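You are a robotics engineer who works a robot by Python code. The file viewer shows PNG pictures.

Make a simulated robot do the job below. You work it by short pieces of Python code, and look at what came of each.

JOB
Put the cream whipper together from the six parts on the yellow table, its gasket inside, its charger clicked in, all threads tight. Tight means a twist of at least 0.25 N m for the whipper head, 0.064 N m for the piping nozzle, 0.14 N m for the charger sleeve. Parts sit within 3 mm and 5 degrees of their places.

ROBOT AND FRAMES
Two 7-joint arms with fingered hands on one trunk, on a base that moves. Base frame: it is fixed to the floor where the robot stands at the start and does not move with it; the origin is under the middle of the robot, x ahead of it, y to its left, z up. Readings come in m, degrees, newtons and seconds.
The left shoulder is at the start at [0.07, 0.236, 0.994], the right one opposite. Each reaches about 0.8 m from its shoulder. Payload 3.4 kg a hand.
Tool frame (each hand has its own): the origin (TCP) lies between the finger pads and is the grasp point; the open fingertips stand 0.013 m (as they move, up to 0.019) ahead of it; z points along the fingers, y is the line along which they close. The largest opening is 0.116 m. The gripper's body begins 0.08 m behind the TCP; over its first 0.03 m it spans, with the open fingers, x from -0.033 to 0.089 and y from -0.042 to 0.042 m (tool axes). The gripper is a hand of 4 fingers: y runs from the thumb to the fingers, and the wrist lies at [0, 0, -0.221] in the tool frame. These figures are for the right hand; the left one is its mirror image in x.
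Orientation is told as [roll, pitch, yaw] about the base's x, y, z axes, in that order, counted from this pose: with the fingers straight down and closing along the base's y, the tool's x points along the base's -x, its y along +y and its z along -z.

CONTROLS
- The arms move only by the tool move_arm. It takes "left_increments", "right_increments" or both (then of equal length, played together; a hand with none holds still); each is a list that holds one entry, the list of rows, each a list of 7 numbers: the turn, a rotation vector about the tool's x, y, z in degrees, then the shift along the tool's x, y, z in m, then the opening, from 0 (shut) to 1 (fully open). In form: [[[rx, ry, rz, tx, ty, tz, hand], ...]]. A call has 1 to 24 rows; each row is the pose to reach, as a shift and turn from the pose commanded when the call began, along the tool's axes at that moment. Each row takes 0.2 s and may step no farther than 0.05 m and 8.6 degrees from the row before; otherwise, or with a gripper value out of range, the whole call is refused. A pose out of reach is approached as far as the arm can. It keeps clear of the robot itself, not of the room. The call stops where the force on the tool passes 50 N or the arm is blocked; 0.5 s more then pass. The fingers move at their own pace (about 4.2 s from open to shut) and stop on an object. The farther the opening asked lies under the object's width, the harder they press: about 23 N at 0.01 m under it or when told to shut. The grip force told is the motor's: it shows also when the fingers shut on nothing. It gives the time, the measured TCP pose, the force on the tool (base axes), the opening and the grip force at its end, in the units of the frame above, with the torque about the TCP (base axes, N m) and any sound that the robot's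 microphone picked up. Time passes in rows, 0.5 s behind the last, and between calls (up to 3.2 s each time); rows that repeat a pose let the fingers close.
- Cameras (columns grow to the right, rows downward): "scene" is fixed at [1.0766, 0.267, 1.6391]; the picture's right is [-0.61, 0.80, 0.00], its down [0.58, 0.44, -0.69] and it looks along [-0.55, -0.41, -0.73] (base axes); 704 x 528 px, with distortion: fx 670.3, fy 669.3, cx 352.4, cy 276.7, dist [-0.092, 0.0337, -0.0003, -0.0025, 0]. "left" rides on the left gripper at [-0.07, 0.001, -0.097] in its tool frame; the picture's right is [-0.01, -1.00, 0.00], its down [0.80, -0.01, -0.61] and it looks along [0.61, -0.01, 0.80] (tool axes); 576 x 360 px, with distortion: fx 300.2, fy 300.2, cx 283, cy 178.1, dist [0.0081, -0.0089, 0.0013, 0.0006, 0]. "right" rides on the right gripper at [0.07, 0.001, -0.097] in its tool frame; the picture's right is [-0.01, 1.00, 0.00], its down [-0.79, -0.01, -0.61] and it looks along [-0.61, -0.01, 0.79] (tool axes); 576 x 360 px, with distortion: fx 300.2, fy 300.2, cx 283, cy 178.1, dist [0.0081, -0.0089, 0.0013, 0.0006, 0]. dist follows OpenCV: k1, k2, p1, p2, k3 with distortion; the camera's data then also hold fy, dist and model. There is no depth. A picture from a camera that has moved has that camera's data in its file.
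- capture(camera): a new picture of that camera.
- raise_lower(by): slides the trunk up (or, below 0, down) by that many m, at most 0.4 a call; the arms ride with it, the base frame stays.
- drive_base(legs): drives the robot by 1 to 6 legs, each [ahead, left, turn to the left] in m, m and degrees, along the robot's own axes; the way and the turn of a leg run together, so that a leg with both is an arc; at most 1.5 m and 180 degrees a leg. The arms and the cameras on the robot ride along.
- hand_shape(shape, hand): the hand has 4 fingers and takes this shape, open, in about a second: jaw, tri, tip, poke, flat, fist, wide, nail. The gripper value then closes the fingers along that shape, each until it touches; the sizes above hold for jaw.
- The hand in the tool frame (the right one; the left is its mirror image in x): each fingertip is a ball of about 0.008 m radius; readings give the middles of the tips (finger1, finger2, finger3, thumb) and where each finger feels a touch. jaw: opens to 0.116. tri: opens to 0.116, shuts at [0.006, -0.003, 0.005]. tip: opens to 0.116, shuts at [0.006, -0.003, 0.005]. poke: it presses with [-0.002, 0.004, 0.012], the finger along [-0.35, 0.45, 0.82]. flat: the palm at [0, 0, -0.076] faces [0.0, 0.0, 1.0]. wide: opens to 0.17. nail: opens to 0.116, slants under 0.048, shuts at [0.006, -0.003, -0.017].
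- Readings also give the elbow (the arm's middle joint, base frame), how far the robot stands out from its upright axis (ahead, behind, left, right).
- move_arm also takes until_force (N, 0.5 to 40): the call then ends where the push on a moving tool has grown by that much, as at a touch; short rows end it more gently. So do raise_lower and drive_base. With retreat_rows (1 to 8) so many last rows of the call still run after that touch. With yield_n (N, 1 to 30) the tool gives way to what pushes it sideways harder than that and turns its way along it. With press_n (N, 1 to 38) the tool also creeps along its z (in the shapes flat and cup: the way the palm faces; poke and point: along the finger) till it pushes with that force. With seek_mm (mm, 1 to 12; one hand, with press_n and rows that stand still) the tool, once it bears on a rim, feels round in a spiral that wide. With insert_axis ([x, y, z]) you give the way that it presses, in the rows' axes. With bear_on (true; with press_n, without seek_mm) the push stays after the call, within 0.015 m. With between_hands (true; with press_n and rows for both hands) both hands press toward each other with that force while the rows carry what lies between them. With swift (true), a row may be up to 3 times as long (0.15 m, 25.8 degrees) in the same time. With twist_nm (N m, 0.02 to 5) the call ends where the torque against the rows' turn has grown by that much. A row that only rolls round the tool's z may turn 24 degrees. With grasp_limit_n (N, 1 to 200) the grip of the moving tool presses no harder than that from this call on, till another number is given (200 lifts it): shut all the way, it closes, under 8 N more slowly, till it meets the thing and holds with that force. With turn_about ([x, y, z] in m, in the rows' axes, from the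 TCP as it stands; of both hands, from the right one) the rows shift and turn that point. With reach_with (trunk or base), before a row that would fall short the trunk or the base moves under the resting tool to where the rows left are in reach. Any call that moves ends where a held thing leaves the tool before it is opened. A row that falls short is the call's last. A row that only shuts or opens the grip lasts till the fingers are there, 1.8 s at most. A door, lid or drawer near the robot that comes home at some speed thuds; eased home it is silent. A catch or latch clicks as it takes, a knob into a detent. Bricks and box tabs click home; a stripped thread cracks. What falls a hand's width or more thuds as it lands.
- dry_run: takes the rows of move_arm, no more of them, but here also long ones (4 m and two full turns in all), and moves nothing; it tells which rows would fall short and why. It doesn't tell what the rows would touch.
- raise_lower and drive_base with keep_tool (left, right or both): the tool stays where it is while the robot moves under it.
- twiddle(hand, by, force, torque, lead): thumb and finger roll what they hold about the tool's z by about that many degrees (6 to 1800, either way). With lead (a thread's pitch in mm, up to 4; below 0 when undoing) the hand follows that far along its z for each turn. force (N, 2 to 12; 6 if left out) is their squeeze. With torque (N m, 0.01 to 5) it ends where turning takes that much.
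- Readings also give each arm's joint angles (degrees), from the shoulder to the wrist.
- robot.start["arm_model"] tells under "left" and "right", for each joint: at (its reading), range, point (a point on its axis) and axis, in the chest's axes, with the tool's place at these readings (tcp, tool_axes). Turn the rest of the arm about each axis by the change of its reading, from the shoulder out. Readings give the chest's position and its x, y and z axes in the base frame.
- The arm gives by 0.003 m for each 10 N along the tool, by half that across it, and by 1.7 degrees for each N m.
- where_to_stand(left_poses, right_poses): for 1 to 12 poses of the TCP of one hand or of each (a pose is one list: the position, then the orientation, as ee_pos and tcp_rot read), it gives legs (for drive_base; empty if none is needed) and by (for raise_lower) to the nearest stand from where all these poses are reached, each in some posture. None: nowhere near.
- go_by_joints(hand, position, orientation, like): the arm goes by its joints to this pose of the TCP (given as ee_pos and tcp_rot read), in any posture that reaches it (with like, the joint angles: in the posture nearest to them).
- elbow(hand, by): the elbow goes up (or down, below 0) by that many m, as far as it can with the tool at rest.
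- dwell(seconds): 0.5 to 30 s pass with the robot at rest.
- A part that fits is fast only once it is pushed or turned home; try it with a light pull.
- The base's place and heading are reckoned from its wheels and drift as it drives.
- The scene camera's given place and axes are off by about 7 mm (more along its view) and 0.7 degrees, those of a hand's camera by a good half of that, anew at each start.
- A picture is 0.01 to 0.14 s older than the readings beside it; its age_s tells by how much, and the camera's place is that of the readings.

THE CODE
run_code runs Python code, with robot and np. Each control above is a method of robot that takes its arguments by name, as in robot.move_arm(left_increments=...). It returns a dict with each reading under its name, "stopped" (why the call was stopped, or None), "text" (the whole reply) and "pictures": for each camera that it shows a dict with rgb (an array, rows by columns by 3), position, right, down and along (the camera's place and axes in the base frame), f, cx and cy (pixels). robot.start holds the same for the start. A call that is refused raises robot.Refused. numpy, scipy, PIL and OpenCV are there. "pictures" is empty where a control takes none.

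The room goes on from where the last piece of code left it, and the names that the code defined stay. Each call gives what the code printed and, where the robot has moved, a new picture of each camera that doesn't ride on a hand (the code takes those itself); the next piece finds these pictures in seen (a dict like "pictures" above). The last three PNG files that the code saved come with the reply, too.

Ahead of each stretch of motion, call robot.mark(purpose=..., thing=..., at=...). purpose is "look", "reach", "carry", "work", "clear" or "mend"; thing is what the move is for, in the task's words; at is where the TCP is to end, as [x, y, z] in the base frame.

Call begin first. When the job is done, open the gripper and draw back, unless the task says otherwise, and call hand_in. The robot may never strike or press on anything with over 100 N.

Request:
begin()

```text
The code runs in /workdir/runs/start0.
t: 0.0
left_ee_pos: [0.4858, 0.1521, 1.1376]
left_tcp_rot: [0.0, 0.0, 0.0]
left_contact_force: [-0.4, 0.3, -0.1]
left_ft_torque: [-0.02, -0.03, -0.02]
left_finger_gap: 0.116
left_grip_force: 0.0
left_shape: jaw
left_fingertips: [[-0.0192, 0.0667, 0.0051], [0.0187, 0.0658, 0.0045], [0.019, -0.0654, 0.0049], [-0.0189, -0.0662, 0.005]]
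left_joint angles: [145.7, 8.7, -129.1, 42.6, -34.8, 115.1, -63.2]
left_elbow: [0.2405, 0.2534, 1.2106]
right_ee_pos: [0.3635, -0.1923, 1.1271]
right_tcp_rot: [0.0, 0.1, 0.0]
right_contact_force: [0.6, 0.5, -0.3]
right_ft_torque: [-0.02, -0.04, 0.01]
right_finger_gap: 0.1158
right_grip_force: 0.1
right_shape: jaw
right_fingertips: [[0.0189, 0.0655, 0.005], [-0.019, 0.0659, 0.0053], [-0.0189, -0.0666, 0.0043], [0.0184, -0.0664, 0.0051]]
right_joint angles: [-14.2, 146.6, 53.9, 86.0, -33.1, 109.9, 132.4]
right_elbow: [0.1469, -0.369, 1.2234]
trunk travel left (down, up): [-0.5, 0.44]
robot x, y, heading: [-0.0036, 0.0027, -0.2]
stands out: [0.581, 0.263, 0.331, 0.446]
chest position: [0.0018, -0.001, 0.9933]
chest axes: [[1.0, 0.0, -0.0023], [0.0, 1.0, 0.0004], [0.0023, -0.0004, 1.0]]
at 0 s; pictures: scene
```

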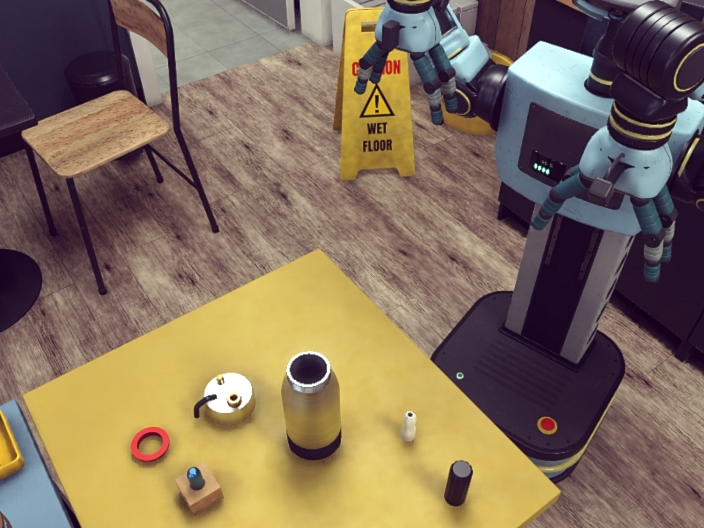

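```python
import cv2, json
from PIL import Image
print(robot.start.keys())
print(robot.start['arm_model'])
P={}
for c in ['scene','left','right']:
    r=robot.capture(camera=c)
    P[c]=r['pictures'][c]
    print({k:v for k,v in P[c].items() if k!='rgb'})
Image.fromarray(P['left']['rgb']).resize((1152,720),Image.LANCZOS).save('l.png')
Image.fromarray(P['right']['rgb']).resize((1152,720),Image.LANCZOS).save('r.png')
Image.fromarray(P['scene']['rgb'][320:528,100:500]).resize((1600,832),Image.LANCZOS).save('s.png')
```

```text
dict_keys(['stopped', 'text', 't', 'left_ee_pos', 'left_tcp_rot', 'left_contact_force', 'left_ft_torque', 'left_finger_gap', 'left_grip_force', 'left_shape', 'left_fingertips', 'left_joint angles', 'left_elbow', 'right_ee_pos', 'right_tcp_rot', 'right_contact_force', 'right_ft_torque', 'right_finger_gap', 'right_grip_force', 'right_shape', 'right_fingertips', 'right_joint angles', 'right_elbow', 'trunk travel left (down, up)', 'robot x, y, heading', 'stands out', 'chest position', 'chest axes', 'pictures', 'arm_model'])
{'left': {'at': [145.7, 8.7, -129.1, 42.59, -34.83, 115.09, -63.21], 'range': [[-66.0, 170.0], [-23.0, 147.0], [-147.0, 147.0], [2.0, 144.0], [-164.0, 164.0], [-115.0, 115.0], [-172.0, 172.0]], 'point': [[0.0677, 0.1696, 0.0002], [0.0677, 0.2365, 0.0002], [0.1132, 0.2489, 0.0673], [0.2364, 0.2559, 0.2165], [0.3131, 0.2355, 0.2793], [0.4795, 0.1513, 0.3677], [0.4798, 0.1513, 0.3127]], 'axis': [[0.0, -1.0, 0.0004], [-0.8274, 0.0002, 0.5616], [-0.5552, -0.1515, -0.8178], [0.5885, 0.6233, -0.515], [-0.8065, 0.4076, -0.4283], [0.4505, 0.8928, 0.0014], [-0.0049, 0.0009, 1.0]], 'slides': [False, False, False, False, False, False, False], 'tcp': [0.4806, 0.1511, 0.1463], 'tool_axes': [[-1.0, -0.0003, -0.0049], [-0.0003, 1.0, -0.0009], [0.0049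, -0.0009, -1.0]]}, 'right': {'at': [-14.25, 146.55, 53.93, 86.02, -33.14, 109.93, 132.45], 'range': [[-66.0, 170.0], [-23.0, 147.0], [-147.0, 147.0], [2.0, 144.0], [-164.0, 164.0], [-115.0, 115.0], [-172.0, 172.0]], 'point': [[0.0677, -0.1688, 0.0003], [0.0677, -0.2357, 0.0003], [0.0844, -0.2809, 0.0667], [0.1428, -0.367, 0.23], [0.2145, -0.3225, 0.2859], [0.3574, -0.1915, 0.3569], [0.3576, -0.1915, 0.3019]], 'axis': [[0.0, -1.0, 0.0004], [-0.9698, 0.0001, 0.2439], [0.2035, -0.5509, 0.8094], [-0.7047, 0.4915, 0.5117], [0.6922, 0.6346, 0.3437], [-0.6752, 0.7376, -0.002], [0.0036, 0.0005, -1.0]], 'slides': [False, False, False, False, False, False, False], 'tcp': [0.3582, -0.1914, 0.1355], 'tool_axes': [[-1.0, -0.0004, -0.0036], [-0.0004, 1.0, 0.0005], [0.0036, 0.0005, -1.0]]}}
{'position': array([1.0766, 0.267 , 1.6391]), 'right': array([-0.6054,  0.7959,  0.    ]), 'down': array([ 0.5795,  0.4408, -0.6854]), 'along': array([-0.5455, -0.415 , -0.7281]), 'f': 670.3, 'cx': 352.4, 'cy': 276.7, 'fy': 669.3, 'dist': array([-0.092 ,  0.0337, -0.0003, -0.0025,  0.    ]), 'model': 'radial', 'age_s': 0.043}
{'position': array([0.5554, 0.1499, 1.2377]), 'right': array([ 0.0084, -1.    , -0.0011]), 'down': array([-0.7945, -0.0074,  0.6073]), 'along': array([-0.6073, -0.0043, -0.7945]), 'f': 300.2, 'cx': 283.0, 'cy': 178.1, 'fy': 300.2, 'dist': array([ 0.0081, -0.0089,  0.0013,  0.0006,  0.    ]), 'model': 'radial', 'age_s': 0.034}
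{'position': array([ 0.295 , -0.1909,  1.2243]), 'right': array([0.009 , 1.    , 0.0015]), 'down': array([ 0.7965, -0.008 ,  0.6045]), 'along': array([ 0.6045, -0.0043, -0.7965]), 'f': 300.2, 'cx': 283.0, 'cy': 178.1, 'fy': 300.2, 'dist': array([ 0.0081, -0.0089,  0.0013,  0.0006,  0.    ]), 'model': 'radial', 'age_s': 0.024}
at 0 s; pictures: l.png, r.png, s.png
```

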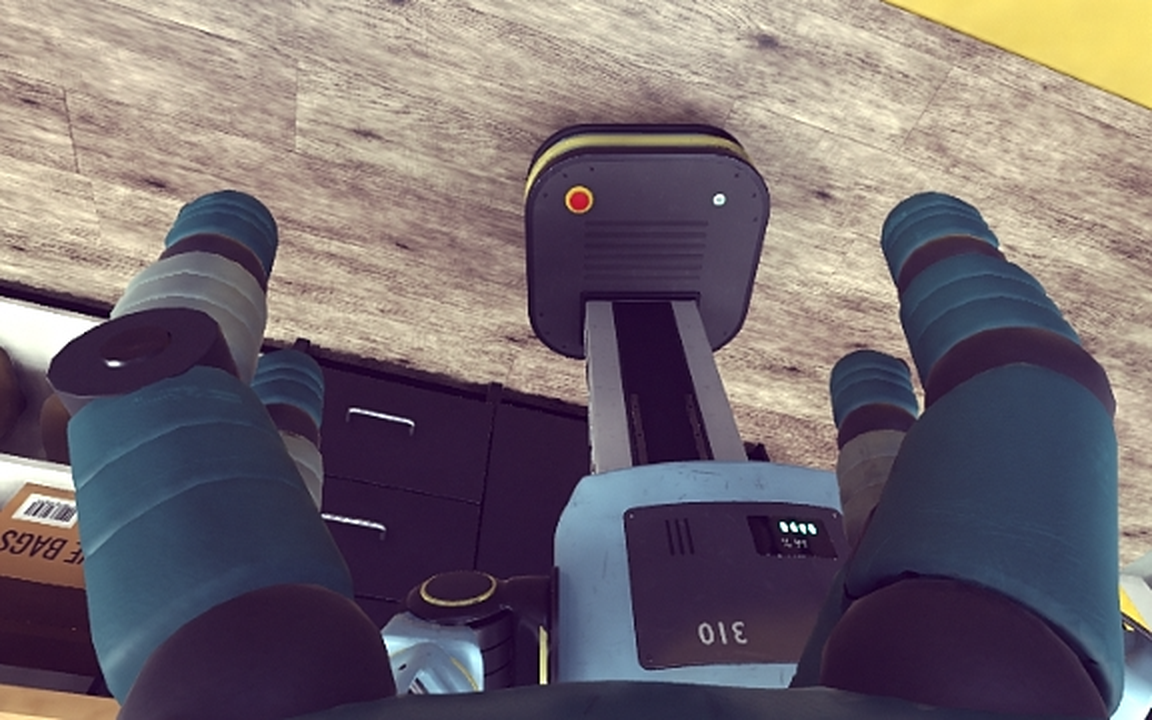

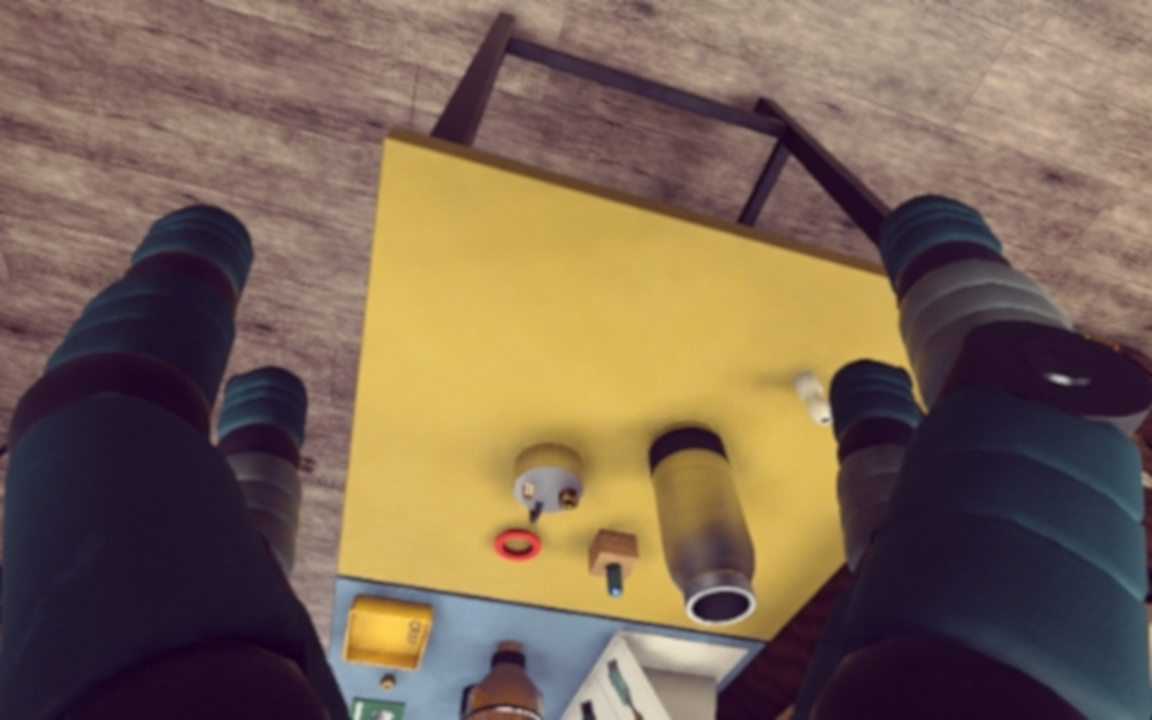

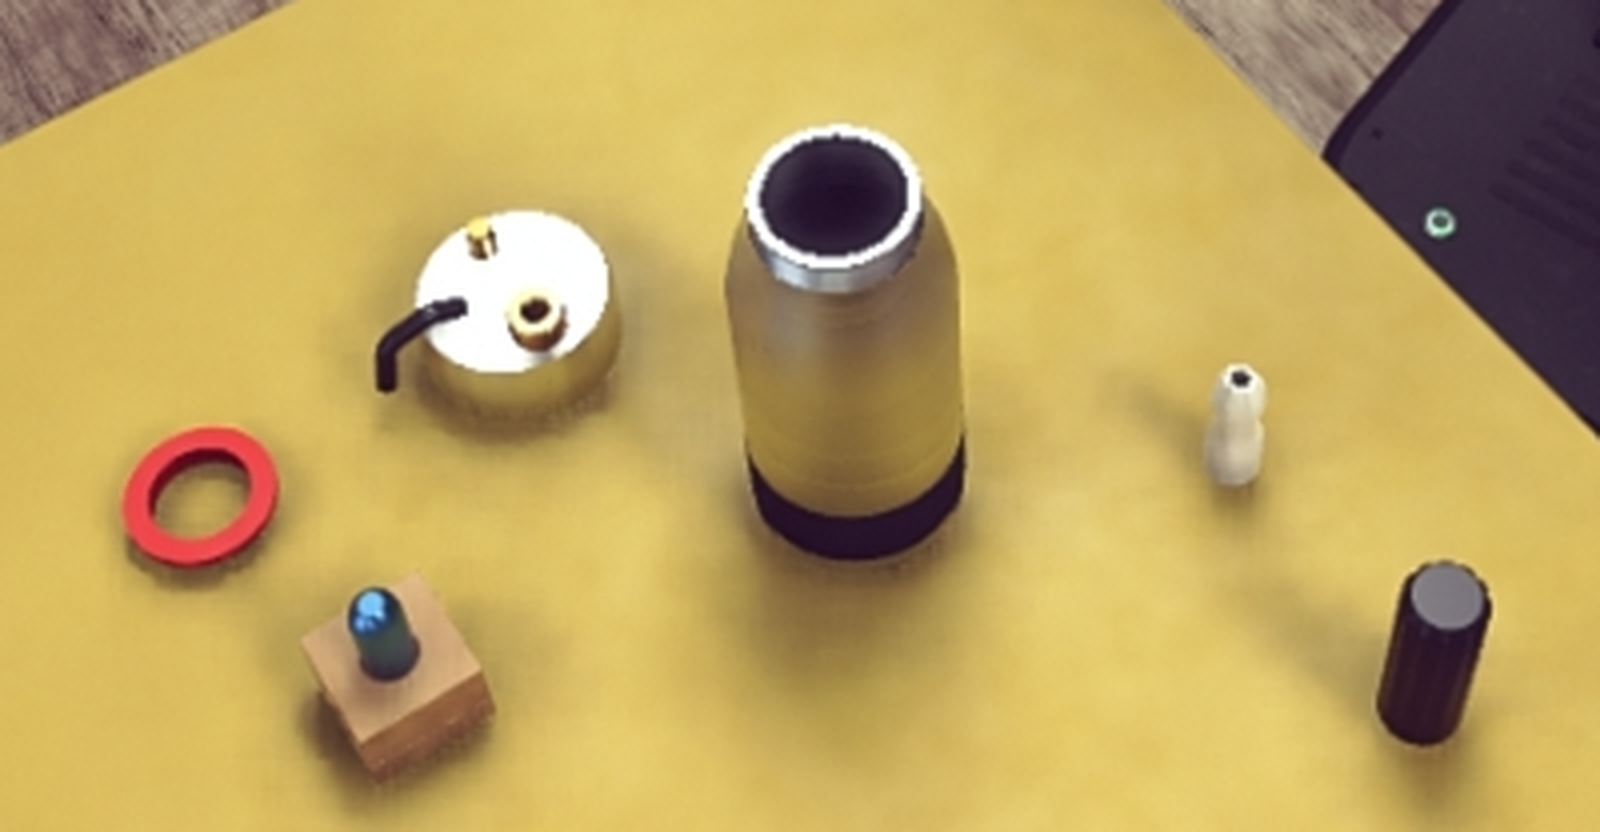

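```python
from scipy.spatial.transform import Rotation as Rot
def cap(c,n=1):
    ps=[robot.capture(camera=c)['pictures'][c] for i in range(n)]
    p=dict(ps[-1]); p['rgb']=np.mean([q['rgb'].astype(float) for q in ps],0).round().astype(np.uint8)
    return p
def Kof(p): return np.array([[p['f'],0,p['cx']],[0,p['fy'],p['cy']],[0,0,1.]])
def Rof(p):
    R=np.array([p['right'],p['down'],p['along']]).T
    u,s,vt=np.linalg.svd(R); return u@vt
def ray(p,uv):
    x=cv2.undistortPoints(np.array([[uv]],float),Kof(p),np.array(p['dist'],float))[0,0]
    d=Rof(p)@np.array([x[0],x[1],1]); return np.array(p['position'],float),d/np.linalg.norm(d)
def proj(p,X):
    X=np.atleast_2d(np.array(X,float)); Xc=(X-p['position'])@Rof(p)
    return cv2.projectPoints(Xc,np.zeros(3),np.zeros(3),Kof(p),np.array(p['dist'],float))[0][:,0]
def onz(p,uv,z):
    o,d=ray(p,uv); return o+d*(z-o[2])/d[2]
def tri(*a):
    A=np.zeros((3,3));b=np.zeros(3);rs=[]
    for p,uv in a:
        o,d=ray(p,uv);M=np.eye(3)-np.outer(d,d);A+=M;b+=M@o;rs.append((o,M))
    X=np.linalg.solve(A,b);return X,[np.linalg.norm(M@(X-o)) for o,M in rs]
def zoom(p,x0,y0,x1,y1,s,name,grid=10,pts=None,gamma=1.0):
    im=p['rgb'][y0:y1,x0:x1]
    if gamma!=1: im=(255*(im/255.)**gamma).astype(np.uint8)
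    im=cv2.resize(im,None,fx=s,fy=s,interpolation=cv2.INTER_CUBIC)
    T=lambda u,v:(int(round((u-x0+.5)*s-.5)),int(round((v-y0+.5)*s-.5)))
    if grid:
        for u in range((x0//grid+1)*grid,x1,grid):
            a=T(u,y0)[0];cv2.line(im,(a,0),(a,8),(0,0,255),1);cv2.putText(im,str(u),(a-12,20),0,0.4,(0,0,255),1)
        for v in range((y0//grid+1)*grid,y1,grid):
            a=T(x0,v)[1];cv2.line(im,(0,a),(8,a),(0,0,255),1);cv2.putText(im,str(v),(10,a+4),0,0.4,(0,0,255),1)
    if pts is not None:
        for u,v in pts:
            if abs(u)<5000 and abs(v)<5000: cv2.circle(im,T(u,v),1,(0,255,0),-1)
    Image.fromarray(im).save(name); return im
np.set_printoptions(precision=4,suppress=True)
S0=cap('scene',8); R0=cap('right',8)
zoom(S0,120,340,270,528,6,'a.png'); zoom(S0,270,340,490,520,6,'b.png'); zoom(R0,230,170,430,330,6,'c.png')
print(robot.capture(camera='scene')['text'])
```

```text
taken
at 0 s; pictures: a.png, b.png, c.png
```

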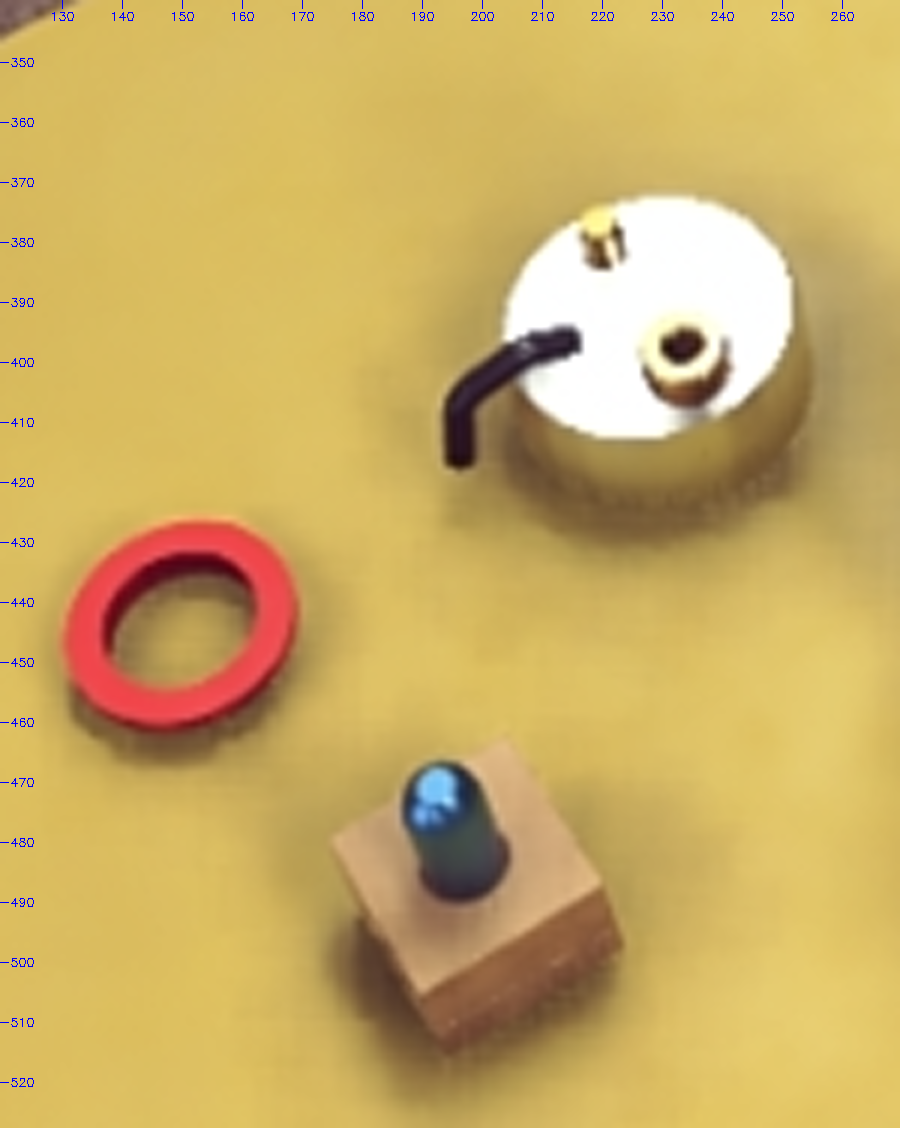

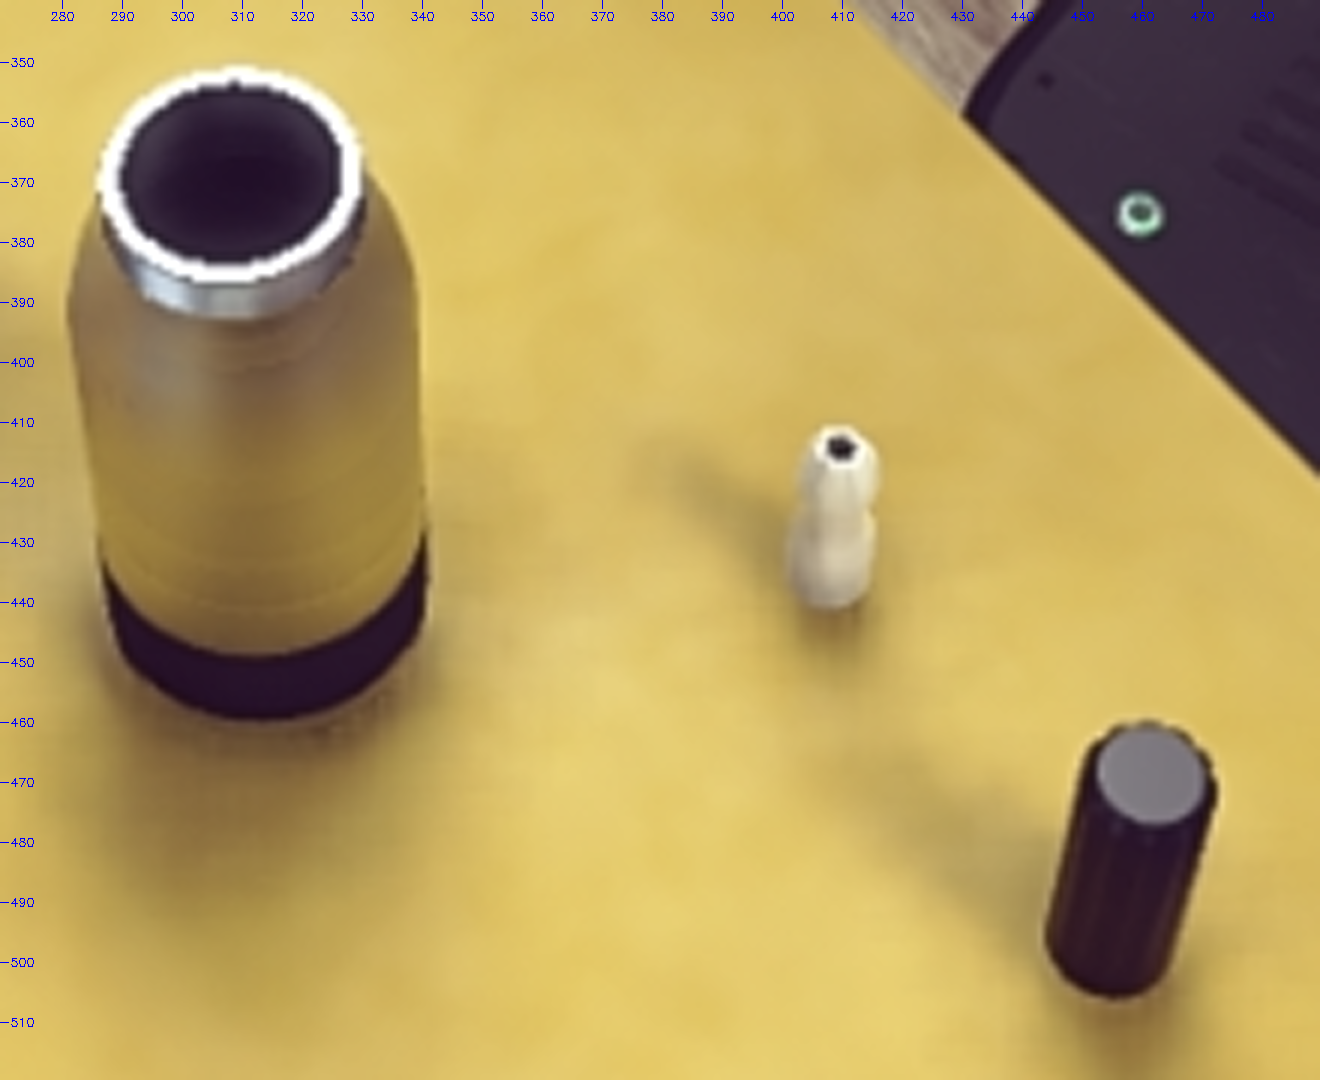

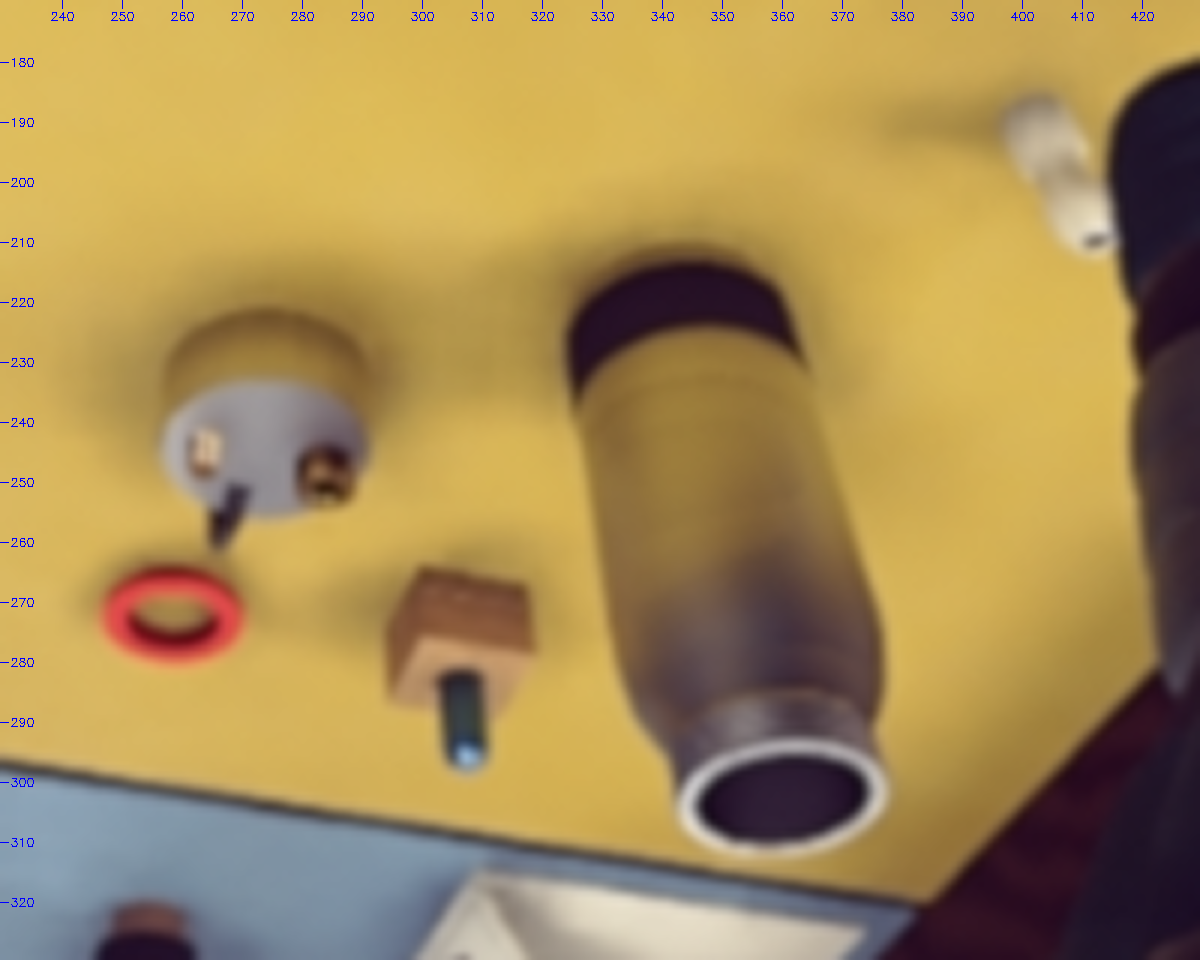

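```python
pairs=dict(mouth=((308,368.7),(360.2,302.4)),gasket=((149.8,443),(258.5,272.7)),headtop=((227.8,392.3),(273.8,244.4)),
 inlet=((233.2,397),(284,250.5)),spig=((219.3,376.8),(263.5,247.5)),chg=((193,472.5),(307.3,295)),noz=((409.6,414.2),(412.2,209.7)),
 b1=((204,462.5),(299.3,275.2)),b2=((219.8,486.7),(319,278)),b3=((174.8,479.3),(294.7,286.5)),tc=((318,248.5),(192.7,69.5)),tc2=((24,394),(168.5,287)))
for k,(a,b) in pairs.items():
    print(k,*tri((S0,a),(R0,b)))
```

```text
mouth [ 0.7304 -0.0703  0.9675] [np.float64(0.0048918883595381185), np.float64(0.004891888359538044)]
gasket [ 0.8788 -0.2462  0.806 ] [np.float64(0.00609333512114106), np.float64(0.006093335121140928)]
headtop [ 0.7588 -0.2074  0.8259] [np.float64(0.0062291825463919), np.float64(0.006229182546391959)]
inlet [ 0.7643 -0.188   0.8374] [np.float64(0.005260041752183748), np.float64(0.005260041752183798)]
spig [ 0.7522 -0.2275  0.8394] [np.float64(0.005560789306321281), np.float64(0.005560789306321277)]
chg [ 0.8861 -0.1383  0.858 ] [np.float64(0.005823242143994796), np.float64(0.005823242143995041)]
noz [0.6458 0.0305 0.8501] [np.float64(0.005360795497275703), np.float64(0.005360795497275711)]
b1 [ 0.8593 -0.154   0.8268] [np.float64(0.006604871424410479), np.float64(0.006604871424410443)]
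b2 [ 0.8713 -0.1113  0.8268] [np.float64(0.005330852834256839), np.float64(0.005330852834256869)]
b3 [ 0.9002 -0.1647  0.8285] [np.float64(0.005326157033485159), np.float64(0.005326157033485238)]
tc [ 0.4254 -0.3132  0.7938] [np.float64(0.005916634992080701), np.float64(0.005916634992080529)]
tc2 [ 0.9391 -0.4665  0.8   ] [np.float64(0.0075307170136660806), np.float64(0.007530717013665875)]
at 0 s; pictures: none, as the robot has not moved
```

```python
zoom(R0,170,0,470,160,4,'a.png',20); zoom(S0,410,270,650,510,4,'b.png',20,gamma=0.6)
L0=cap('left',4); zoom(L0,240,40,420,200,5,'c.png',gamma=0.7)
print('corner L',onz(S0,(560,491),0.798))
print('sleeve',onz(S0,(455,496),0.798))
print('legs',onz(R0,(253,9),0),onz(R0,(382,51),0))
print('btn',tri((S0,(547,424)),(L0,(289.5,100))),tri((S0,(459.5,375.3)),(L0,(359.5,100))))
rp=[[0.879,-0.246,0.812,0,0,0],[0.759,-0.207,0.82,0,0,0],[0.886,-0.138,0.855,0,0,0],[0.646,0.03,0.84,0,0,0],[0.67,0.125,0.87,0,0,0],[0.73,-0.07,0.98,0,0,0],[0.73,-0.07,1.13,0,0,0]]
print(robot.where_to_stand(right_poses=rp))
print(robot.where_to_stand(right_poses=[rp[i] for i in (0,1,2,5,6)]))
print(robot.where_to_stand(right_poses=[rp[i] for i in (0,1,2,5,6)],left_poses=[rp[i] for i in (3,4,5,6)]))
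```

```text
corner L [0.5926 0.25   0.798 ]
sleeve [0.683  0.1394 0.798 ]
legs [ 0.4615 -0.2984  0.    ] [0.6095 0.1913 0.    ]
btn (array([0.1343, 0.1307, 0.2399]), [np.float64(0.006160592783301821), np.float64(0.00616059278330182)]) (array([ 0.1434, -0.1102,  0.2508]), [np.float64(0.005864184967889094), np.float64(0.0058641849678891566)])
{'stopped': None, 'text': 'legs: [[0.225, 0.0, 0.0], [0.0, 0.0, 30.0]]\nby: 0.1', 'legs': [[0.225, 0.0, 0.0], [0.0, 0.0, 30.0]], 'by': 0.1, 'pictures': {}}
{'stopped': None, 'text': 'legs: [[0.225, 0.0, 0.0], [0.0, 0.0, 60.0]]\nby: 0.0', 'legs': [[0.225, 0.0, 0.0], [0.0, 0.0, 60.0]], 'by': 0.0, 'pictures': {}}
{'stopped': None, 'text': 'legs: None\nby: None', 'legs': None, 'by': None, 'pictures': {}}
at 0 s; pictures: scene, a.png, b.png, c.png
```

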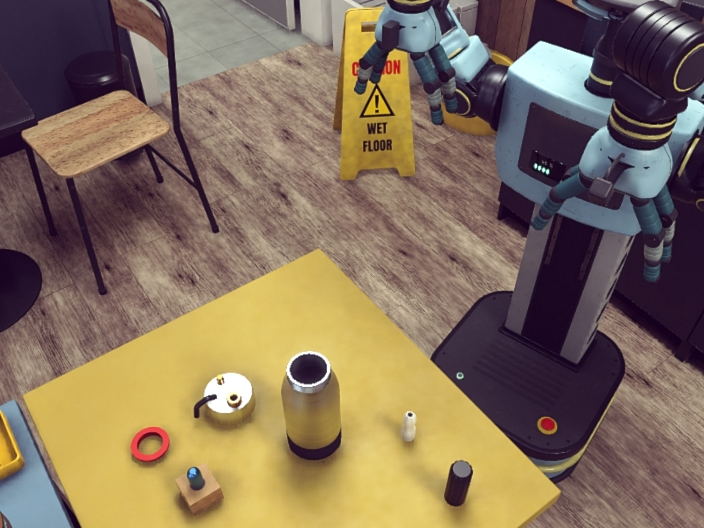

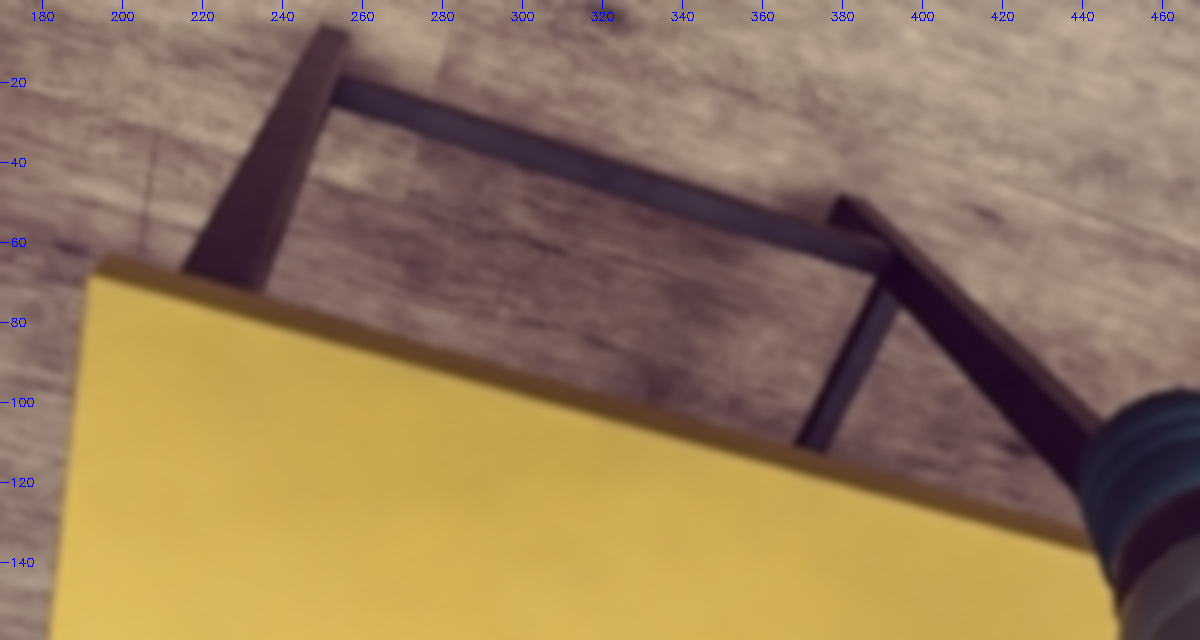

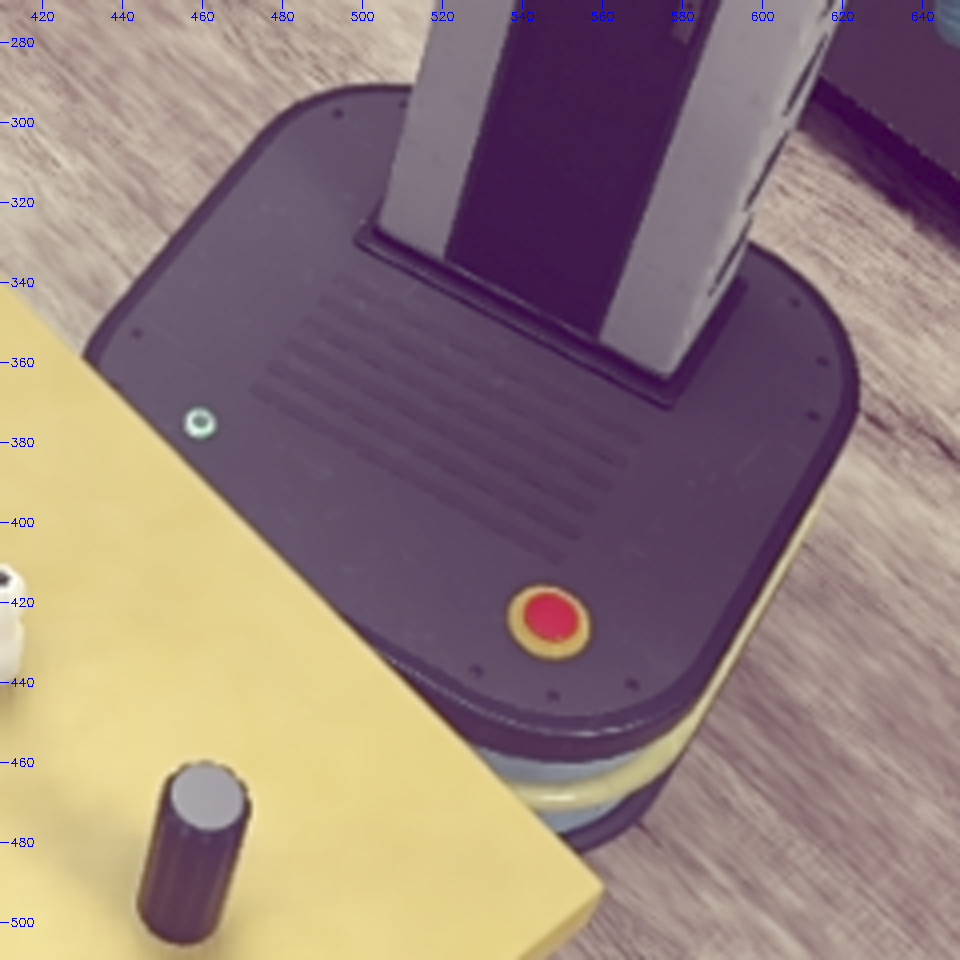

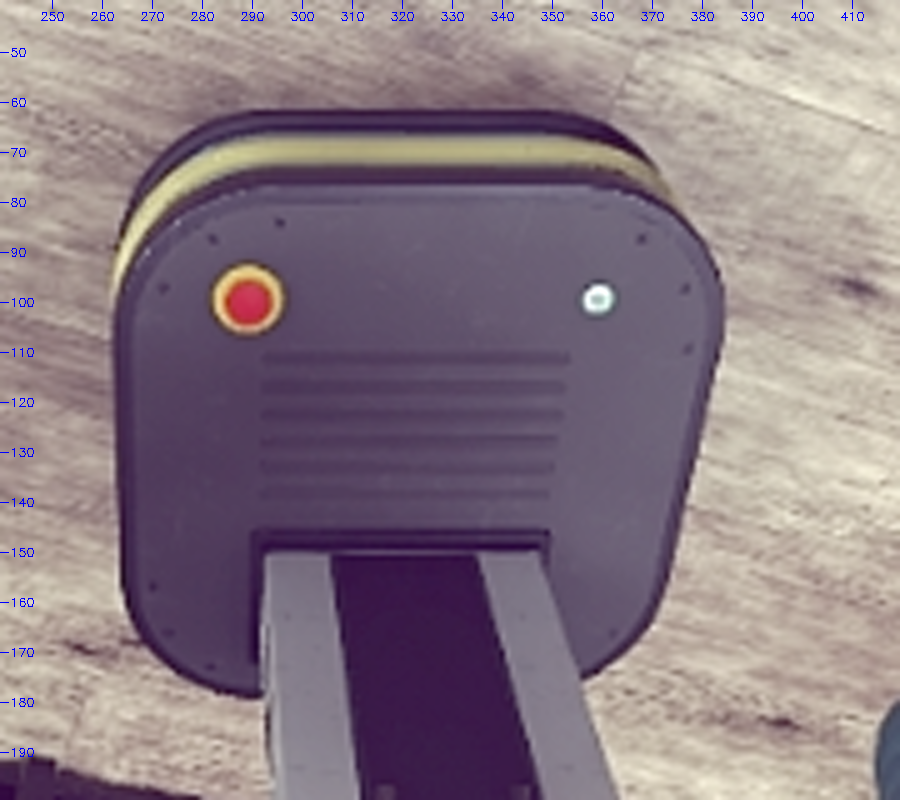

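```python
for uv in [(320,76),(300,76),(285,78),(275,83),(266,91),(262.5,102),(263.5,150),(355,76),(370,80),(380,89),(384.5,102),(373,157),(288,178.5)]:
    print(uv,onz(L0,uv,0.24))
print('bumper',onz(L0,(320,68),0.13),onz(L0,(320,61.5),0.03))
for z in (0.1,0.15,0.2,0.25): print(z,onz(R0,(257,18),z),onz(R0,(390,60),z))
AM=robot.start['arm_model']
def fk(side,q):
    m=AM[side]; R=np.eye(3); t=np.zeros(3); pts=[]
    for i in range(7):
        a=np.array(m['axis'][i]);a=a/np.linalg.norm(a);p=np.array(m['point'][i])
        pts.append(R@p+t)
        Ri=Rot.from_rotvec(a*np.radians(q[i]-m['at'][i])).as_matrix()
        t=R@(p-Ri@p)+t; R=R@Ri
    return R@np.array(m['tcp'])+t, R@np.array(m['tool_axes']).T, np.array(pts)
R00=np.diag([-1.,1,-1])
def rpy2R(r): return Rot.from_euler('xyz',r,degrees=True).as_matrix()@R00
def R2rpy(R): return Rot.from_matrix(R@R00).as_euler('xyz',degrees=True)
from scipy.optimize import least_squares
def ik(side,pos,R,chest,head,q0,w=1e-5):
    Rc=Rot.from_euler('z',head,degrees=True).as_matrix()
    p=Rc.T@(np.array(pos)-chest); Rr=Rc.T@R; rg=np.array(AM[side]['range'])
    q0=np.clip(q0,rg[:,0]+.5,rg[:,1]-.5)
    def f(q):
        a,b,_=fk(side,q); return np.r_[a-p,0.3*Rot.from_matrix(b@Rr.T).as_rotvec(),w*(q-q0)]
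    s=least_squares(f,q0,bounds=(rg[:,0],rg[:,1]),x_scale=30)
    pts=fk(side,s.x)[2]@Rc.T+chest
    return s.x,np.linalg.norm(s.fun[:6]),pts
for s in ('left','right'): print(fk(s,[0]*7))
```

```text
(320, 76) [0.2206 0.0254 0.24  ]
(300, 76) [0.2201 0.0918 0.24  ]
(285, 78) [0.213  0.1415 0.24  ]
(275, 83) [0.1958 0.175  0.24  ]
(266, 91) [0.1678 0.206  0.24  ]
(262.5, 102) [0.128  0.2193 0.24  ]
(263.5, 150) [-0.0698  0.2219  0.24  ]
(355, 76) [ 0.2216 -0.0906  0.24  ]
(370, 80) [ 0.2087 -0.1427  0.24  ]
(380, 89) [ 0.1781 -0.1824  0.24  ]
(384.5, 102) [ 0.1316 -0.2077  0.24  ]
(373, 157) [-0.0984 -0.2113  0.24  ]
(288, 178.5) [-0.2091  0.1236  0.24  ]
bumper [0.2127 0.0141 0.13  ] [0.2067 0.004  0.03  ]
0.1 [ 0.4745 -0.278   0.1   ] [0.6151 0.1949 0.1   ]
0.15 [ 0.4665 -0.2742  0.15  ] [0.6009 0.1778 0.15  ]
0.2 [ 0.4585 -0.2703  0.2   ] [0.5867 0.1606 0.2   ]
0.25 [ 0.4506 -0.2664  0.25  ] [0.5724 0.1434 0.25  ]
(array([ 0.0695,  0.236 , -0.7982]), array([[ 0.0001,  1.    ,  0.0021],
       [ 1.    , -0.0001, -0.0005],
       [-0.0005,  0.0021, -1.    ]]), array([[ 0.0677,  0.1696,  0.0002],
       [ 0.0677,  0.2365,  0.0002],
       [ 0.0679,  0.2364, -0.0819],
       [ 0.0971,  0.2363, -0.2733],
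       [ 0.0687,  0.2362, -0.3704],
       [ 0.0691,  0.2362, -0.5768],
       [ 0.0692,  0.2361, -0.6318]]))
(array([ 0.0696, -0.236 , -0.7982]), array([[-0.0001,  1.    ,  0.0023],
       [ 1.    ,  0.0001, -0.0003],
       [-0.0003,  0.0023, -1.    ]]), array([[ 0.0677, -0.1688,  0.0003],
       [ 0.0677, -0.2357,  0.0003],
       [ 0.0679, -0.2357, -0.0817],
       [ 0.097 , -0.2359, -0.2732],
       [ 0.0686, -0.2359, -0.3703],
       [ 0.069 , -0.236 , -0.5768],
       [ 0.0692, -0.2359, -0.6318]]))
at 0 s; pictures: none, as the robot has not moved
```

```python
n_=np.array([0.958,-0.286])
def margin(x,y,h):
    a=np.radians(abs(-16.6-h)); return 0.529-(n_@[x,y])-(0.095*np.cos(a)+0.09*np.sin(a)+0.125)
tg=dict(gasket=[0.879,-0.246,0.812],head=[0.759,-0.207,0.82],chg=[0.886,-0.138,0.855],noz=[0.646,0.03,0.835],slv=[0.683,0.139,0.87],b0=[0.73,-0.07,0.98],b1=[0.73,-0.07,1.14])
for st in [(0.235,-0.02,20,1.12),(0.235,-0.03,15,1.10),(0.225,-0.05,22,1.12)]:
    print(st,'margin',round(margin(*st[:3]),3))
    ch=np.array([st[0],st[1],st[3]])
    for k,p in tg.items():
        q,e,pts=ik('right',p,rpy2R([0,0,0]),ch,st[2],np.array([20,90,50,70,-60,90,120.]))
        print('  ',k,q.round(),round(e,4),pts[3].round(3))
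    for yaw in (0,10):
      for q0 in ([40,0,-40,60,90,20,0.],[40,0,40,60,-90,20,0.],[40,0,-40,60,0,20,-90.]):
        q,e,pts=ik('left',[0.735,-0.07,0.88],rpy2R([0,-90,yaw]),ch,st[2],np.array(q0))
        print('   L',yaw,q.round(),round(e,4),pts[3].round(3))
```

```text
(0.235, -0.02, 20, 1.12) margin 0.043
   gasket [  44.   46.  -27.   69. -128.  101.  112.] 0.0 [ 0.592 -0.34   0.995]
   head [  21.   58.  -20.  108. -117.  103.  136.] 0.0 [ 0.533 -0.404  0.987]
   chg [  56.   34.  -34.   66. -131.  107.  122.] 0.0 [ 0.623 -0.277  1.008]
   noz [-66. 147.  52. 110. -73.  59. 172.] 0.0376 [ 0.638 -0.263  1.203]
   slv [-66. 147.  61. 106. -72.  60. 172.] 0.0964 [ 0.637 -0.261  1.207]
   b0 [-38. 139.  40. 107. -56.  72. 154.] 0.0 [ 0.578 -0.322  1.28 ]
   b1 [-27. 145.  46.  89. -43.  94. 146.] 0.0 [ 0.544 -0.308  1.322]
   L 0 [  5. -18. -61.  79.  94.  42. -11.] 0.0 [0.289 0.135 0.87 ]
   L 0 [ -3. -23. -54.  79.  82.  34. -10.] 0.0 [0.265 0.106 0.877]
   L 0 [  48.  -11. -101.   79.  -42.  -77. -172.] 0.0 [0.426 0.216 0.941]
   L 10 [ 11. -23. -67.  69.  94.  59.  -5.] 0.0 [0.317 0.122 0.886]
   L 10 [ 11. -23. -67.  69.  94.  59.  -5.] 0.0 [0.317 0.122 0.886]
   L 10 [  45.  -19. -100.   69.  -43.  -85. -172.] 0.0 [0.42  0.174 0.941]
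(0.235, -0.03, 15, 1.1) margin 0.042
   gasket [  53.   37.  -32.   63. -131.  103.  112.] 0.0 [ 0.592 -0.336  0.985]
   head [  34.   48.  -28.  103. -121.  109.  135.] 0.0 [ 0.536 -0.396  0.955]
   chg [-66. 147.  43.  70. -58.  66. 127.] 0.0257 [ 0.616 -0.309  1.179]
   noz [-66. 147.  58. 112. -74.  61. 172.] 0.0523 [ 0.615 -0.305  1.186]
   slv [-66. 147.  65. 109. -73.  61. 172.] 0.1277 [ 0.614 -0.304  1.189]
   b0 [-43. 147.  48.  99. -53.  75. 152.] 0.0 [ 0.568 -0.321  1.263]
   b1 [-50. 147.  80.  79. -59. 108. 153.] 0.0 [ 0.579 -0.312  1.253]
   L 0 [  4. -14. -58.  89.  99.  44. -18.] 0.0 [0.294 0.138 0.842]
   L 0 [ -9. -23. -48.  89.  84.  31. -19.] 0.0 [0.255 0.089 0.857]
   L 0 [  54.   -4. -102.   89.  -36.  -84. -172.] 0.0 [0.462 0.225 0.939]
   L 10 [  4. -21. -58.  80.  89.  55. -12.] 0.0 [0.301 0.105 0.856]
   L 10 [  1. -23. -56.  80.  86.  52. -12.] 0.0 [0.293 0.097 0.858]
   L 10 [  53.  -13. -102.   80.  -35.  -93. -172.] 0.0 [0.46  0.185 0.939]
(0.225, -0.05, 22, 1.12) margin 0.044
   gasket [  45.   44.  -27.   68. -129.  101.  115.] 0.0 [ 0.595 -0.351  0.994]
   head [  24.   55.  -21.  106. -119.  104.  138.] 0.0 [ 0.542 -0.413  0.981]
   chg [  58.   32.  -34.   63. -132.  106.  123.] 0.0 [ 0.626 -0.283  1.012]
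   noz [-66. 147.  52. 109. -72.  59. 172.] 0.0446 [ 0.636 -0.278  1.203]
   slv [-66. 147.  61. 104. -71.  60. 172.] 0.1089 [ 0.635 -0.277  1.207]
   b0 [-40. 142.  41. 104. -55.  72. 155.] 0.0 [ 0.584 -0.325  1.281]
   b1 [-30. 147.  48.  86. -44.  94. 148.] 0.0 [ 0.553 -0.314  1.319]
   L 0 [  6. -16. -59.  81.  97.  39. -13.] 0.0 [0.275 0.12  0.867]
   L 0 [ -5. -23. -49.  81.  83.  28. -13.] 0.0 [0.246 0.077 0.876]
   L 0 [  48.   -8.  -99.   81.  -43.  -73. -172.] 0.0 [0.406 0.209 0.939]
   L 10 [  6. -23. -60.  72.  89.  51.  -7.] 0.0 [0.286 0.091 0.881]
   L 10 [  6. -23. -60.  72.  89.  50.  -7.] 0.0 [0.285 0.09  0.881]
   L 10 [  46.  -16.  -99.   72.  -42.  -82. -172.] 0.0 [0.406 0.169 0.941]
at 0 s; pictures: none, as the robot has not moved
```

```python
# zero-pose screw axes
Z={}
for s in ('left','right'):
    m=AM[s];R=np.eye(3);ax=[]
    for i in range(7):
        a=np.array(m['axis'][i]);a/=np.linalg.norm(a);ax.append(R@a)
        R=R@Rot.from_rotvec(a*np.radians(-m['at'][i])).as_matrix()
    Z[s]=np.array(ax).round(); print(s,Z[s].tolist())
def rv(a,d): return Rot.from_rotvec(np.array(a,float)*np.radians(d)).as_matrix()
RT0=np.array([[0,1,0],[1,0,0],[0,0,-1.]])
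wrap=lambda a:(np.array(a)+180)%360-180
q4s=np.linspace(12,144,200)
def wv(s,q4): return np.array([0.029,0,-0.2735])+rv(Z[s][3],q4)@np.array([-0.028,0,-0.3035])
D4={s:np.array([np.linalg.norm(wv(s,q)) for q in q4s]) for s in Z}
def allik(s,pos,R,chest,head,step=10):
    Rc=rv([0,0,1],head);sh=np.array([0.0677,0.236 if s=='left' else -0.236,0])
    Rr=Rc.T@R;w=Rc.T@(np.array(pos)-chest)-0.2214*Rr[:,2]-sh;d=np.linalg.norm(w)
    if d>D4[s][0] or d<D4[s][-1]: return []
    q4=np.interp(d,D4[s][::-1],q4s[::-1]);w0=wv(s,q4)
    A=Rot.align_vectors([w],[w0])[0];sw=np.arange(-180,180,step)
    Rs=Rot.from_rotvec(np.outer(np.radians(sw),w/d))*A
    e=Rs.as_euler('YXZ',degrees=True);Rw=(Rs*Rot.from_matrix(rv(Z[s][3],q4))).inv()*Rot.from_matrix(Rr@RT0.T)
    f=Rw.as_euler('ZYZ',degrees=True);sg=Z[s].sum(1);rg=np.array(AM[s]['range']);out=[]
    el=(Rs.apply([0.029,0,-0.2735])+sh)@Rc.T+chest
    for i in range(len(sw)):
        for a in (e[i],[e[i,0]+180,180-e[i,1],e[i,2]+180]):
            for b in (f[i],[f[i,0]+180,-f[i,1],f[i,2]+180]):
                q=wrap(np.r_[a,0,b]*sg);q[3]=q4
                mg=np.minimum(q-rg[:,0],rg[:,1]-q)
                if mg[:6].min()>0: out.append((mg[:6].min(),q,el[i]))
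    return sorted(out,key=lambda x:-x[0])
res=[]
for y in (-0.14,-0.1,-0.06,-0.02,0.02):
  for h in (5,10,15,20,25):
    x=0.2+(margin(0.2,y,h)-0.04)/0.958
    for z in (1.1,1.15,1.2):
        ch=np.array([x,y,z]);ms=[]
        for k,p in tg.items():
            o=[a for a in allik('right',p,R00,ch,h,15) if a[1][5]>0 and a[2][2]>1.0]; ms.append(o[0][0] if o else -1)
        o=allik('left',[0.735,-0.07,0.88],rpy2R([0,-90,0]),ch,h,15);ms.append(o[0][0] if o else -1)
        res.append((min(ms),round(x,3),y,h,z,np.round(ms)))
for r in sorted(res,key=lambda r:-r[0])[:12]: print(r)
```

```text
left [[0.0, -1.0, 0.0], [1.0, -0.0, 0.0], [-0.0, 0.0, 1.0], [-0.0, -1.0, 0.0], [-0.0, 0.0, 1.0], [-0.0, -1.0, 0.0], [-0.0, 0.0, 1.0]]
right [[0.0, -1.0, 0.0], [-1.0, 0.0, -0.0], [0.0, -0.0, -1.0], [0.0, -1.0, 0.0], [0.0, -0.0, -1.0], [0.0, -1.0, 0.0], [0.0, -0.0, -1.0]]
(np.float64(20.67054378967424), np.float64(0.214), -0.1, 25, 1.15, array([43., 40., 35., 37., 26., 30., 21., 21.]))
(np.float64(19.855096667599128), np.float64(0.243), -0.02, 10, 1.15, array([39., 37., 38., 35., 21., 28., 20., 22.]))
(np.float64(19.7039823102738), np.float64(0.243), -0.02, 10, 1.2, array([44., 42., 40., 38., 20., 32., 26., 20.]))
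(np.float64(19.63050652687423), np.float64(0.259), 0.02, 5, 1.1, array([34., 32., 33., 36., 23., 30., 20., 20.]))
(np.float64(19.4773308444814), np.float64(0.226), -0.06, 20, 1.15, array([42., 39., 35., 37., 28., 30., 21., 19.]))
(np.float64(19.100568938454728), np.float64(0.243), -0.02, 10, 1.1, array([34., 32., 33., 37., 21., 30., 19., 23.]))
(np.float64(19.011961564821604), np.float64(0.259), 0.02, 5, 1.15, array([39., 37., 37., 35., 23., 29., 20., 19.]))
(np.float64(18.786580509488886), np.float64(0.228), -0.06, 15, 1.15, array([40., 37., 38., 36., 19., 28., 19., 24.]))
(np.float64(18.46759944573148), np.float64(0.228), -0.06, 15, 1.1, array([35., 32., 33., 38., 19., 30., 18., 26.]))
(np.float64(17.698633807892378), np.float64(0.214), -0.1, 25, 1.2, array([47., 45., 39., 40., 24., 34., 23., 18.]))
(np.float64(17.340737343018304), np.float64(0.228), -0.06, 15, 1.2, array([45., 42., 38., 38., 17., 32., 26., 22.]))
(np.float64(17.339939376509903), np.float64(0.24), -0.02, 15, 1.15, array([41., 39., 36., 36., 29., 30., 21., 17.]))
at 0 s; pictures: none, as the robot has not moved
```

```python
robot.mark(purpose="reach",thing="gasket",at=[0.63,-0.12,1.29])
r=robot.raise_lower(by=0.16); print(r['text']); rA=r
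R1=cap('right',4); S1=cap('scene',4)
r=robot.drive_base(legs=[[0.225,-0.048,14]]); print(r['text']); rB=r
R2=cap('right',6); L2=cap('left',6); S2=cap('scene',6)
zoom(R2,0,0,576,360,2,'a.png',50); zoom(L2,0,0,576,360,2,'b.png',50)
```

```text
t: 2.6
left_ee_pos: [0.4855, 0.1498, 1.2974]
left_tcp_rot: [0.0, 0.1, 0.0]
left_contact_force: [-0.4, 0.0, -0.3]
left_ft_torque: [-0.05, 0.03, 0.01]
left_finger_gap: 0.116
left_grip_force: 0.2
left_shape: jaw
left_fingertips: [[-0.0192, 0.0667, 0.0051], [0.0187, 0.0658, 0.0045], [0.019, -0.0654, 0.0049], [-0.0189, -0.0662, 0.005]]
left_joint angles: [145.7, 8.7, -129.0, 42.7, -34.9, 115.1, -63.1]
left_elbow: [0.2384, 0.259, 1.37]
right_ee_pos: [0.3637, -0.1917, 1.2854]
right_tcp_rot: [0.0, 0.1, 0.0]
right_contact_force: [-0.9, -0.1, 0.4]
right_ft_torque: [0.0, 0.0, -0.01]
right_finger_gap: 0.1158
right_grip_force: 0.1
right_shape: jaw
right_fingertips: [[0.0189, 0.0655, 0.005], [-0.019, 0.0659, 0.0053], [-0.0189, -0.0666, 0.0043], [0.0184, -0.0664, 0.0051]]
right_joint angles: [-14.2, 146.5, 53.9, 86.2, -33.1, 109.8, 132.5]
right_elbow: [0.145, -0.3687, 1.3835]
trunk travel left (down, up): [-0.66, 0.28]
robot x, y, heading: [-0.0036, 0.0027, -0.2]
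stands out: [0.582, 0.263, 0.331, 0.446]
chest position: [0.0031, -0.0003, 1.1541]
chest axes: [[1.0, 0.0, -0.0025], [0.0, 1.0, 0.0004], [0.0025, -0.0004, 1.0]]
t: 5.3
left_ee_pos: [0.668, 0.2415, 1.297]
left_tcp_rot: [0.0, 0.0, 13.8]
left_contact_force: [0.6, 0.7, -0.7]
left_ft_torque: [0.0, -0.01, 0.01]
left_finger_gap: 0.116
left_grip_force: 0.1
left_shape: jaw
left_fingertips: [[-0.0192, 0.0667, 0.0051], [0.0187, 0.0658, 0.0045], [0.019, -0.0654, 0.0049], [-0.0189, -0.0662, 0.005]]
left_joint angles: [145.7, 8.7, -129.0, 42.6, -34.9, 115.2, -63.2]
left_elbow: [0.4038, 0.2856, 1.3707]
right_ee_pos: [0.6308, -0.1199, 1.2864]
right_tcp_rot: [0.1, 0.1, 13.8]
right_contact_force: [0.6, 0.9, -0.5]
right_ft_torque: [0.01, 0.0, 0.01]
right_finger_gap: 0.1158
right_grip_force: 0.1
right_shape: jaw
right_fingertips: [[0.0189, 0.0655, 0.005], [-0.019, 0.0659, 0.0053], [-0.0189, -0.0666, 0.0043], [0.0184, -0.0664, 0.0051]]
right_joint angles: [-14.2, 146.5, 53.9, 86.2, -33.1, 109.9, 132.5]
right_elbow: [0.4608, -0.3432, 1.3815]
trunk travel left (down, up): [-0.66, 0.28]
robot x, y, heading: [0.2306, -0.0167, 13.6]
stands out: [0.581, 0.263, 0.331, 0.446]
chest position: [0.2347, -0.0194, 1.1537]
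chest axes: [[0.9714, 0.2374, -0.0017], [-0.2374, 0.9714, 0.0003], [0.0017, 0.0001, 1.0]]
at 5 s; pictures: scene, a.png, b.png
```

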